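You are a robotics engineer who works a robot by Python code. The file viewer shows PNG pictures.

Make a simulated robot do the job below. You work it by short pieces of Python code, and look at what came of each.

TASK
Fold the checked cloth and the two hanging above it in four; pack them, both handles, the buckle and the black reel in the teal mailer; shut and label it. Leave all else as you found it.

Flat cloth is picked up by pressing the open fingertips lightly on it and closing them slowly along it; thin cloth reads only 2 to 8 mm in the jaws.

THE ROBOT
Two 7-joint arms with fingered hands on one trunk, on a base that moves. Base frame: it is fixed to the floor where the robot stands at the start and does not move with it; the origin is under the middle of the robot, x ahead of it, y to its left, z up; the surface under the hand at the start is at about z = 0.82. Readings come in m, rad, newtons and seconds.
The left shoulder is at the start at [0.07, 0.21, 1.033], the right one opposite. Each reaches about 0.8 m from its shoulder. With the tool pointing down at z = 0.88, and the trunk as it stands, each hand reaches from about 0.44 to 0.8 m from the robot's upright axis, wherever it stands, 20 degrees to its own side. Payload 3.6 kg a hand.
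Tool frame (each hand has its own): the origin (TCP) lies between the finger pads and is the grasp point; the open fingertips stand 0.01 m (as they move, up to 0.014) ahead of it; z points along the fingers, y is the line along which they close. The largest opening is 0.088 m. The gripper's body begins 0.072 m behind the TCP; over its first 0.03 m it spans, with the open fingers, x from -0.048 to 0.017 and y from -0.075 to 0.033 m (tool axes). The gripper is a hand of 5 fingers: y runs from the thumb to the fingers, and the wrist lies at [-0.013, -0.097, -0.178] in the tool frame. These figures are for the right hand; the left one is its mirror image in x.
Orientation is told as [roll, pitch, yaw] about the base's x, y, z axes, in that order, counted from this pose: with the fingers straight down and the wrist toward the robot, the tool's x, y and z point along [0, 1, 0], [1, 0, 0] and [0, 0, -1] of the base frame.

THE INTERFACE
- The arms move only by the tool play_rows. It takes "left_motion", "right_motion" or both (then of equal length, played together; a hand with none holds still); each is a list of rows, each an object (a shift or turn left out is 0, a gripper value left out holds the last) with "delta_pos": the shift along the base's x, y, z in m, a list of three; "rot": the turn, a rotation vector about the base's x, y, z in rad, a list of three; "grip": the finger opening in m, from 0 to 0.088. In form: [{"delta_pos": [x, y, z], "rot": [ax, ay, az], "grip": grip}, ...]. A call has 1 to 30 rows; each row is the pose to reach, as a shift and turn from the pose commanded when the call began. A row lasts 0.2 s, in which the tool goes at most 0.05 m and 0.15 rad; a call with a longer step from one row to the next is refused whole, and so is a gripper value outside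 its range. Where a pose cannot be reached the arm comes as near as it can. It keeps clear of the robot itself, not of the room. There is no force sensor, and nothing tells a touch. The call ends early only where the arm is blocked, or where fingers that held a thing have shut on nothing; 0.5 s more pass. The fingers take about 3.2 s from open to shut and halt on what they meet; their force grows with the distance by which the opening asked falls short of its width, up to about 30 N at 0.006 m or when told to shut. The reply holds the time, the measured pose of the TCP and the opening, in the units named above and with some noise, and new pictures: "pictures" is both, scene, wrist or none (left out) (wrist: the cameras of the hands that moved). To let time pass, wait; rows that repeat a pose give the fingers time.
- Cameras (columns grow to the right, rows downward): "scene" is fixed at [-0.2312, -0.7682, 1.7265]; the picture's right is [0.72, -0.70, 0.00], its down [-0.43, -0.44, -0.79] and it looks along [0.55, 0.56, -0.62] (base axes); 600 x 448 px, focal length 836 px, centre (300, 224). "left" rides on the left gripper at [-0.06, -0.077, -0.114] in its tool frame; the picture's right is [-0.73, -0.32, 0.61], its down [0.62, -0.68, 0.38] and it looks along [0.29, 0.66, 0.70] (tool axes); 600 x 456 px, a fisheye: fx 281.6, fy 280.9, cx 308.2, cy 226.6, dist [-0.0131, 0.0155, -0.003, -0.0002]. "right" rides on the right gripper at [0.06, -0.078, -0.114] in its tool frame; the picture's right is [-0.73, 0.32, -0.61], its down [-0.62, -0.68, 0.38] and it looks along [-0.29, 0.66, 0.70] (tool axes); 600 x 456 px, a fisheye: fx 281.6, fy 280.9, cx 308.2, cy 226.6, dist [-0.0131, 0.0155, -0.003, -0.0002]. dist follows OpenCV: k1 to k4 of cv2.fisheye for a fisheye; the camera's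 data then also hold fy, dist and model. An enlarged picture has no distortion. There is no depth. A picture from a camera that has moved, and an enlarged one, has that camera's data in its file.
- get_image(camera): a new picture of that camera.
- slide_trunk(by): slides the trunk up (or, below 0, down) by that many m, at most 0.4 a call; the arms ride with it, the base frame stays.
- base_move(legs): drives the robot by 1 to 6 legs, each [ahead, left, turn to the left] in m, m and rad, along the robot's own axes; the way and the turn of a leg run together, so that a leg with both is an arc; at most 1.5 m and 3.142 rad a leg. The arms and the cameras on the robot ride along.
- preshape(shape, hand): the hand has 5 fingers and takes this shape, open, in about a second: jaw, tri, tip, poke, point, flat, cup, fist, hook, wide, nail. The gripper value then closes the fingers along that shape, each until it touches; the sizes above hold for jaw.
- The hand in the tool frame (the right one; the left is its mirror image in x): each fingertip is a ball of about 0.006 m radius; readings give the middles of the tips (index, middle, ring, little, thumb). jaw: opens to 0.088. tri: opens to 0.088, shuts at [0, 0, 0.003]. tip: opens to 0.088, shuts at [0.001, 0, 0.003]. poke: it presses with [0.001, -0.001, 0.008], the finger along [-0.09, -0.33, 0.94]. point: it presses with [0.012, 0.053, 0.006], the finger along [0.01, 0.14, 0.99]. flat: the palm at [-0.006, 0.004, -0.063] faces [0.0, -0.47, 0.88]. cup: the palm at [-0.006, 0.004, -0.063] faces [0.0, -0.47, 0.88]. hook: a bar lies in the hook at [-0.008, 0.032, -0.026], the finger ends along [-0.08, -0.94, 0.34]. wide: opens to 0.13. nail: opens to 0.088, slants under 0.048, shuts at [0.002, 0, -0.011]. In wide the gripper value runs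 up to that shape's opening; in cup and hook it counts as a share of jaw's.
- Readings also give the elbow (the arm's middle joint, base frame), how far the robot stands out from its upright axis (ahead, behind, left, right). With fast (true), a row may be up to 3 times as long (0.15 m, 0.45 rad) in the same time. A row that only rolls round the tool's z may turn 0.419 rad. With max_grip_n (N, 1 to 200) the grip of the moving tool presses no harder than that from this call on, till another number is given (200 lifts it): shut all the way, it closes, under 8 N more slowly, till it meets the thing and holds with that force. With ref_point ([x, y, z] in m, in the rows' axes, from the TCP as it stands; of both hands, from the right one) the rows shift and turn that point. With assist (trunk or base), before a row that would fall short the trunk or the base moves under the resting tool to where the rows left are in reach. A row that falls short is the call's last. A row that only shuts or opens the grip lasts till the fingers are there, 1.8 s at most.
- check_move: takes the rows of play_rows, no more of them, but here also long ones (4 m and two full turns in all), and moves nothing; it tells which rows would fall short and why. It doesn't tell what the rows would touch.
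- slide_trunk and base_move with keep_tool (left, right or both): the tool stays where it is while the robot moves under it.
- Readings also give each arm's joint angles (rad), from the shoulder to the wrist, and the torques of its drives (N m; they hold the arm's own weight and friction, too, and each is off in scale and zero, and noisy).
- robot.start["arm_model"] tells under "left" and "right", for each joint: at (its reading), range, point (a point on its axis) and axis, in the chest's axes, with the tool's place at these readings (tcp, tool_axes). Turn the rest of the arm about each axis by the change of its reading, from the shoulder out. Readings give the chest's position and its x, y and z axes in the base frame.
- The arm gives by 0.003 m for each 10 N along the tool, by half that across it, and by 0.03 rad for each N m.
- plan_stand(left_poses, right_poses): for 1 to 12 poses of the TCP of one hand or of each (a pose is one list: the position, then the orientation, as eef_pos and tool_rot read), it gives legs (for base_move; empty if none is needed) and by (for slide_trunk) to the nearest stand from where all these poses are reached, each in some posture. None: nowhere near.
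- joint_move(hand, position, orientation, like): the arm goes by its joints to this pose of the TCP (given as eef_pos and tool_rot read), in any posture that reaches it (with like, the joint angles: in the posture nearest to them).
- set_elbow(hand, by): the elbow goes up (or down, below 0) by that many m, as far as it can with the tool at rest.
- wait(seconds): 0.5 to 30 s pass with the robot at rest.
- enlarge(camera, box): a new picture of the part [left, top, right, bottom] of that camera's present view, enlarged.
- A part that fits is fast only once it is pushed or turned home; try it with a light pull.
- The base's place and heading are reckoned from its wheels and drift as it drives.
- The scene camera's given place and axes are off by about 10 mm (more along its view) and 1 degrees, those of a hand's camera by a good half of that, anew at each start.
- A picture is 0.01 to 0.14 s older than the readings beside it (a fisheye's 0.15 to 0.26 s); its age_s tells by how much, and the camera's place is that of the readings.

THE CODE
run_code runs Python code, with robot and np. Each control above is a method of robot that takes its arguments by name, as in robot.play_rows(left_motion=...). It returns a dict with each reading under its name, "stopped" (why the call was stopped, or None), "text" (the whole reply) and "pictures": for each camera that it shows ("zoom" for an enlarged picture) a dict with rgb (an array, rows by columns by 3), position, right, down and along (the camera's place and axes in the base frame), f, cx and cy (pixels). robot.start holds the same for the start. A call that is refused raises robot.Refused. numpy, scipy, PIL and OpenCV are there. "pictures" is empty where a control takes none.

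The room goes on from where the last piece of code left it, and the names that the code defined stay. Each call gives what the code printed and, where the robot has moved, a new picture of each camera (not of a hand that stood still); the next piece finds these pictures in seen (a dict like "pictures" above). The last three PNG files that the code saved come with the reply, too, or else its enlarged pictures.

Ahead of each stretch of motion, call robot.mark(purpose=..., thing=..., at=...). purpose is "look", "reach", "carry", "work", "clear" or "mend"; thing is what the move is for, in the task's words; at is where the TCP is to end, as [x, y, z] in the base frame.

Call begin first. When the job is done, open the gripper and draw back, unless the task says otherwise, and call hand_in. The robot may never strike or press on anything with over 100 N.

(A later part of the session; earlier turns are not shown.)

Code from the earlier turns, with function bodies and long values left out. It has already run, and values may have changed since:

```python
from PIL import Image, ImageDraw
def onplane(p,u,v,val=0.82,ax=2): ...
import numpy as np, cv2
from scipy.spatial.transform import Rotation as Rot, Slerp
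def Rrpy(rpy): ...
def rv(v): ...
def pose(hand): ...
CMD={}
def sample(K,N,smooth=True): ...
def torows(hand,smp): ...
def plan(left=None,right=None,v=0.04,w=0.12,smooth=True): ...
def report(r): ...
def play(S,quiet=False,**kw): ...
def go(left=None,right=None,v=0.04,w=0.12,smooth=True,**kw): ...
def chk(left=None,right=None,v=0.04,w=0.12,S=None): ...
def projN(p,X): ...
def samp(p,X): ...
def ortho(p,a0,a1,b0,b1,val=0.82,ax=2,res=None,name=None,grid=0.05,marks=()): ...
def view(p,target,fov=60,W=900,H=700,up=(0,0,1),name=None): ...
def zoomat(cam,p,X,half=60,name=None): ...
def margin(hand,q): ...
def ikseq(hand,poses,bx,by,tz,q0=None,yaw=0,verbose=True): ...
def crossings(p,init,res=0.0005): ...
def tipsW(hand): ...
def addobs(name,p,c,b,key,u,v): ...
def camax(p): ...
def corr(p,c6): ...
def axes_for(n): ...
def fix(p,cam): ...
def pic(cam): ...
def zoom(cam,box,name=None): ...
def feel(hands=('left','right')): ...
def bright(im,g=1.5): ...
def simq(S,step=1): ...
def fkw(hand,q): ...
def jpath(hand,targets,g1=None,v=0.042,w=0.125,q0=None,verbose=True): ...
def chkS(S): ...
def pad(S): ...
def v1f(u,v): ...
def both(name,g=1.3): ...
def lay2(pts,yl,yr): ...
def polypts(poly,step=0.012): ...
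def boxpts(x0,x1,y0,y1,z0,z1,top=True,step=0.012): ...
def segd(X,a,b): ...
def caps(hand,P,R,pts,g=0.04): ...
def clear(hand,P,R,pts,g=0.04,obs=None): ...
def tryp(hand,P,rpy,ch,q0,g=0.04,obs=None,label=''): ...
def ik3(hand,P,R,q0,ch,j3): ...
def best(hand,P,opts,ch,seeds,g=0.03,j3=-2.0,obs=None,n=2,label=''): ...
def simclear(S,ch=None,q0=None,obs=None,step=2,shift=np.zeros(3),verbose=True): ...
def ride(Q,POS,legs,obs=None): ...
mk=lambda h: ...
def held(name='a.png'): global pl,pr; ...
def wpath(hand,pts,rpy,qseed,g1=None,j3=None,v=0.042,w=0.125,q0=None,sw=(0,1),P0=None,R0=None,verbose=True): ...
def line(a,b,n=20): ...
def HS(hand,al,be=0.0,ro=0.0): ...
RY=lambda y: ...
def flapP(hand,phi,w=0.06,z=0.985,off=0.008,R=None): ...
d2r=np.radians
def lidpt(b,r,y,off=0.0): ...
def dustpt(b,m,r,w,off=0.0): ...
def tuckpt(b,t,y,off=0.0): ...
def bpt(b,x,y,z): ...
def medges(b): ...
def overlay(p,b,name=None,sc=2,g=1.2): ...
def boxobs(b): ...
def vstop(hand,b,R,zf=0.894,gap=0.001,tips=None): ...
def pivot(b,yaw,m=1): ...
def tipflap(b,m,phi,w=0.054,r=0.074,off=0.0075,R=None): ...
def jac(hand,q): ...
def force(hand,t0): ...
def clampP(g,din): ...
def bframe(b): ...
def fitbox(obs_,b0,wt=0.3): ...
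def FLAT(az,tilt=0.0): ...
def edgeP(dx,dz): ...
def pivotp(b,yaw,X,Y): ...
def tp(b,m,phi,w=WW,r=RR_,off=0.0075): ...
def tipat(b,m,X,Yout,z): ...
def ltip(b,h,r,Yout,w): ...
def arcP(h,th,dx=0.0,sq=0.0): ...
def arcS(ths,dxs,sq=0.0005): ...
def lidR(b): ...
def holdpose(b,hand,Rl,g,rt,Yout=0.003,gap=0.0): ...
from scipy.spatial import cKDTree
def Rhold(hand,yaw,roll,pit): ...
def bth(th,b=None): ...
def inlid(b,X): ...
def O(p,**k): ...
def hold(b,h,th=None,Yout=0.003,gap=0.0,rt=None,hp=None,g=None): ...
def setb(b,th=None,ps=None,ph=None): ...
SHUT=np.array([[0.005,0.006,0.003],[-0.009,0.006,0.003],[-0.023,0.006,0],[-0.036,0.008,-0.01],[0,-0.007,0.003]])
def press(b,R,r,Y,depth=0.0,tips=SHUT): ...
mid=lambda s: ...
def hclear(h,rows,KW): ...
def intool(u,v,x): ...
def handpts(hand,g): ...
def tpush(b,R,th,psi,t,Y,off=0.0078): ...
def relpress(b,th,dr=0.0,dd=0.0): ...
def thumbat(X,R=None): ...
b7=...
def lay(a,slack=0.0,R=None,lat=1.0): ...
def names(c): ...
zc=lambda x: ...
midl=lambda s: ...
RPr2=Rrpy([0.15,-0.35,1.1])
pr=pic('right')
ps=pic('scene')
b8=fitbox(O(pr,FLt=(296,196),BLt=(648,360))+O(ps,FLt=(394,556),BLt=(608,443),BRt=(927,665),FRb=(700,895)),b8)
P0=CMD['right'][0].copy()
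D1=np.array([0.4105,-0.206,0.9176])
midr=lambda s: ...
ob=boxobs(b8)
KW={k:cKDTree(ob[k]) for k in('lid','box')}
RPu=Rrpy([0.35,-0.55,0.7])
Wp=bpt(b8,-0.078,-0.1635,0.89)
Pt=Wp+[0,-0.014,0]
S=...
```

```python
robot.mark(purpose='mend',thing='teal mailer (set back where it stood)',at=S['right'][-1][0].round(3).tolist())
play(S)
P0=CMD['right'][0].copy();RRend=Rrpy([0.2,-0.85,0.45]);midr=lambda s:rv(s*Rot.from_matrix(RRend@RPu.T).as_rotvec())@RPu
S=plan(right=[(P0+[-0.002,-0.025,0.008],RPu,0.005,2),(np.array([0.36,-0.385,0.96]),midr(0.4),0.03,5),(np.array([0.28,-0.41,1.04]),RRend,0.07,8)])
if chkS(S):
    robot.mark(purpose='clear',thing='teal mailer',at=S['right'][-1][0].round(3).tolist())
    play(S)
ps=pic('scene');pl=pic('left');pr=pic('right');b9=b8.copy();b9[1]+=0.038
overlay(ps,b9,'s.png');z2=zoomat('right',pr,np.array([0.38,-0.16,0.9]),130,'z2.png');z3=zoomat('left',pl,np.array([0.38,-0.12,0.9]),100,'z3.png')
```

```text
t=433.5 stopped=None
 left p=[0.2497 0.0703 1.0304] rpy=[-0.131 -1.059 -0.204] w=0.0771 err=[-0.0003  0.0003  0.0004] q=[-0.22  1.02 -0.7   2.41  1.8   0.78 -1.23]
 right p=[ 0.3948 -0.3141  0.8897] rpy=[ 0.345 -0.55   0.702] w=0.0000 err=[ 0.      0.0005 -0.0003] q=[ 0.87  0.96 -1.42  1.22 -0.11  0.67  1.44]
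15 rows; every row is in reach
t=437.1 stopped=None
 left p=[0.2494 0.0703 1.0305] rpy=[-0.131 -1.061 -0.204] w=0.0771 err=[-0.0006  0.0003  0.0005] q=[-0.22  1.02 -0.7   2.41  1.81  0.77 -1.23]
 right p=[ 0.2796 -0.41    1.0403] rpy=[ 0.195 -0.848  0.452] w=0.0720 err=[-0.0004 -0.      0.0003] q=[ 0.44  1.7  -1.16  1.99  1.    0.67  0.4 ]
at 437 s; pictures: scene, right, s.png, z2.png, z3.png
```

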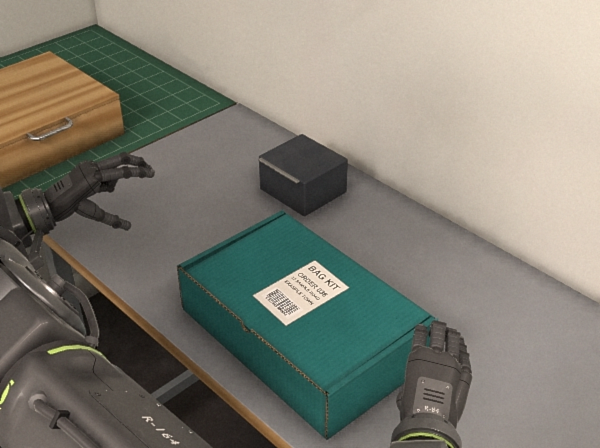

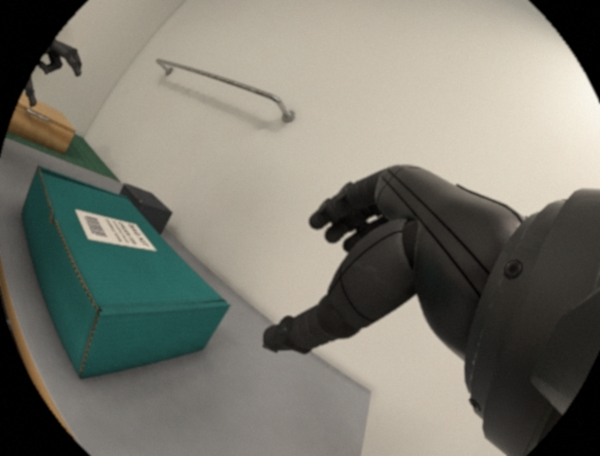

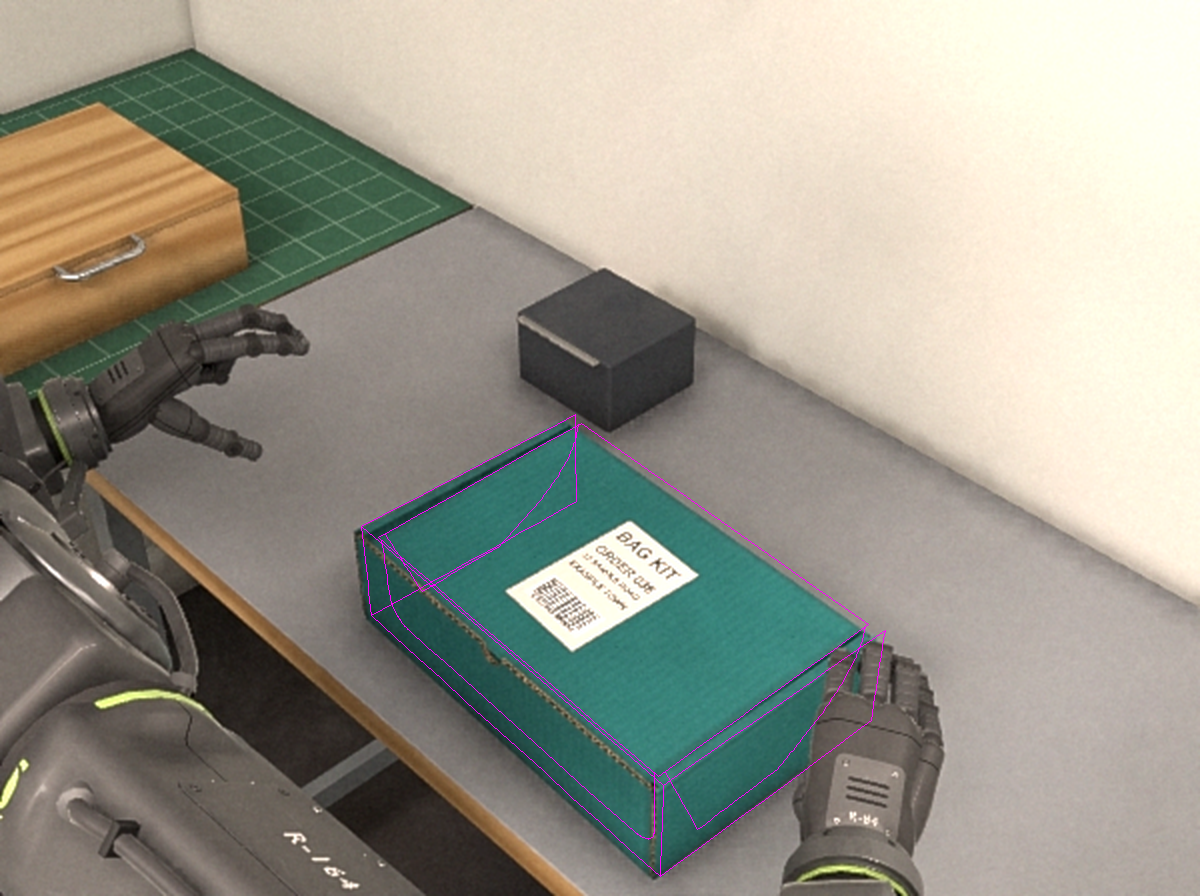

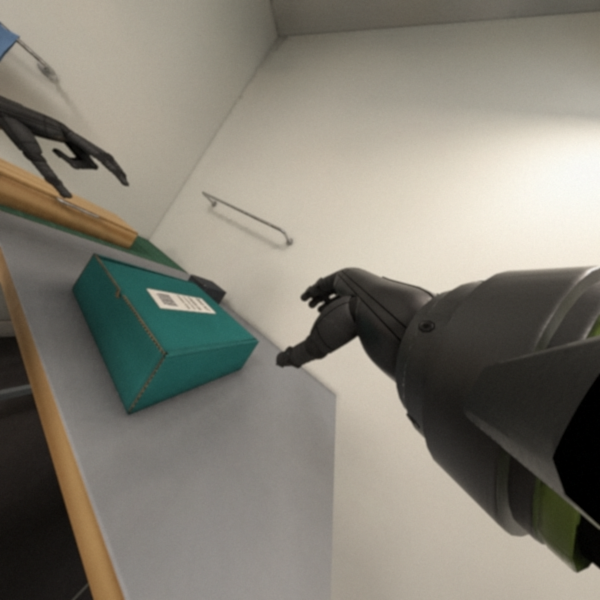

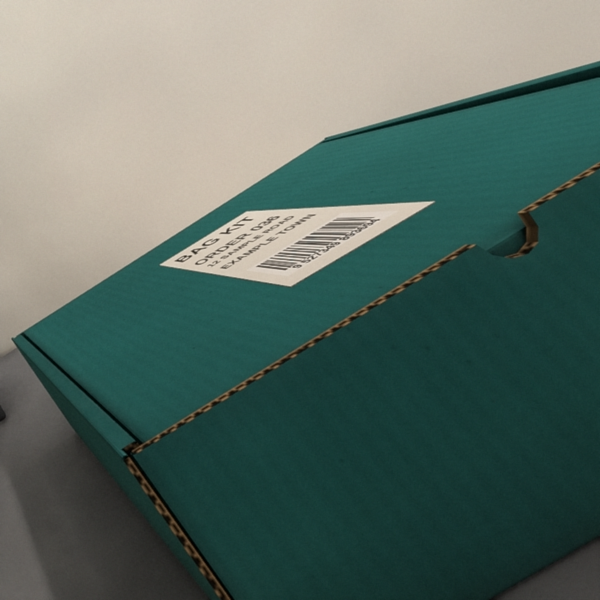

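```python
za=zoomat('left',pl,np.array([0.375,-0.135,0.908]),48,'z1.png');zb=zoomat('right',pr,np.array([0.375,-0.135,0.908]),46,'z2.png')
st=robot.start['pictures']['scene']['rgb'];Image.fromarray(np.hstack([st,pic('scene')['rgb']])).save('cmp.png')
```

```text
at 437 s; pictures: z1.png, z2.png, cmp.png
```

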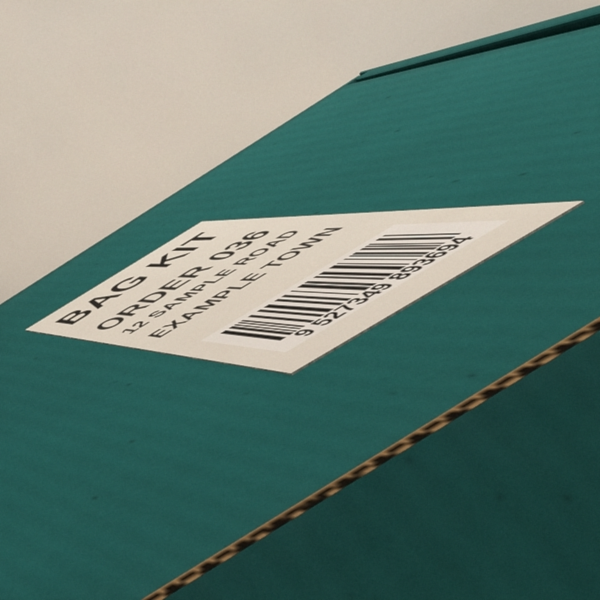

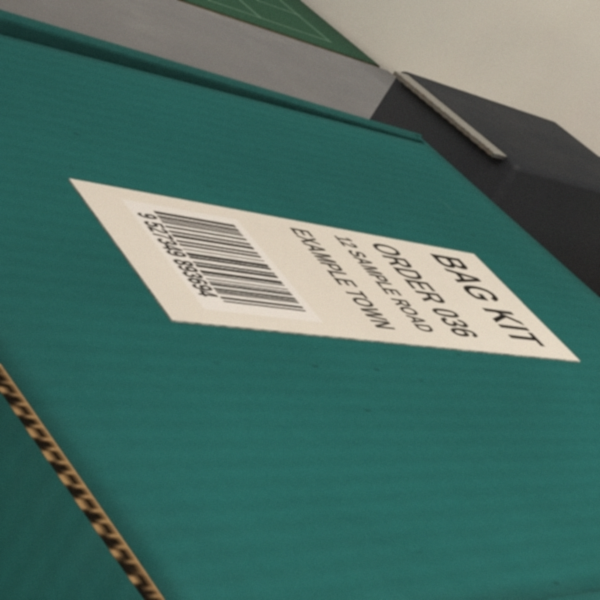

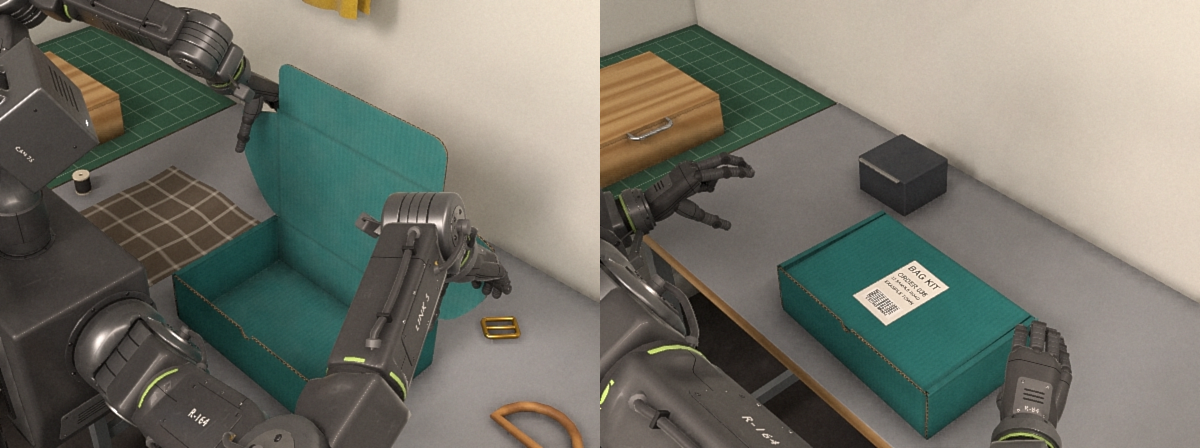

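Request:
hand_in()

```text
Handed in.
```

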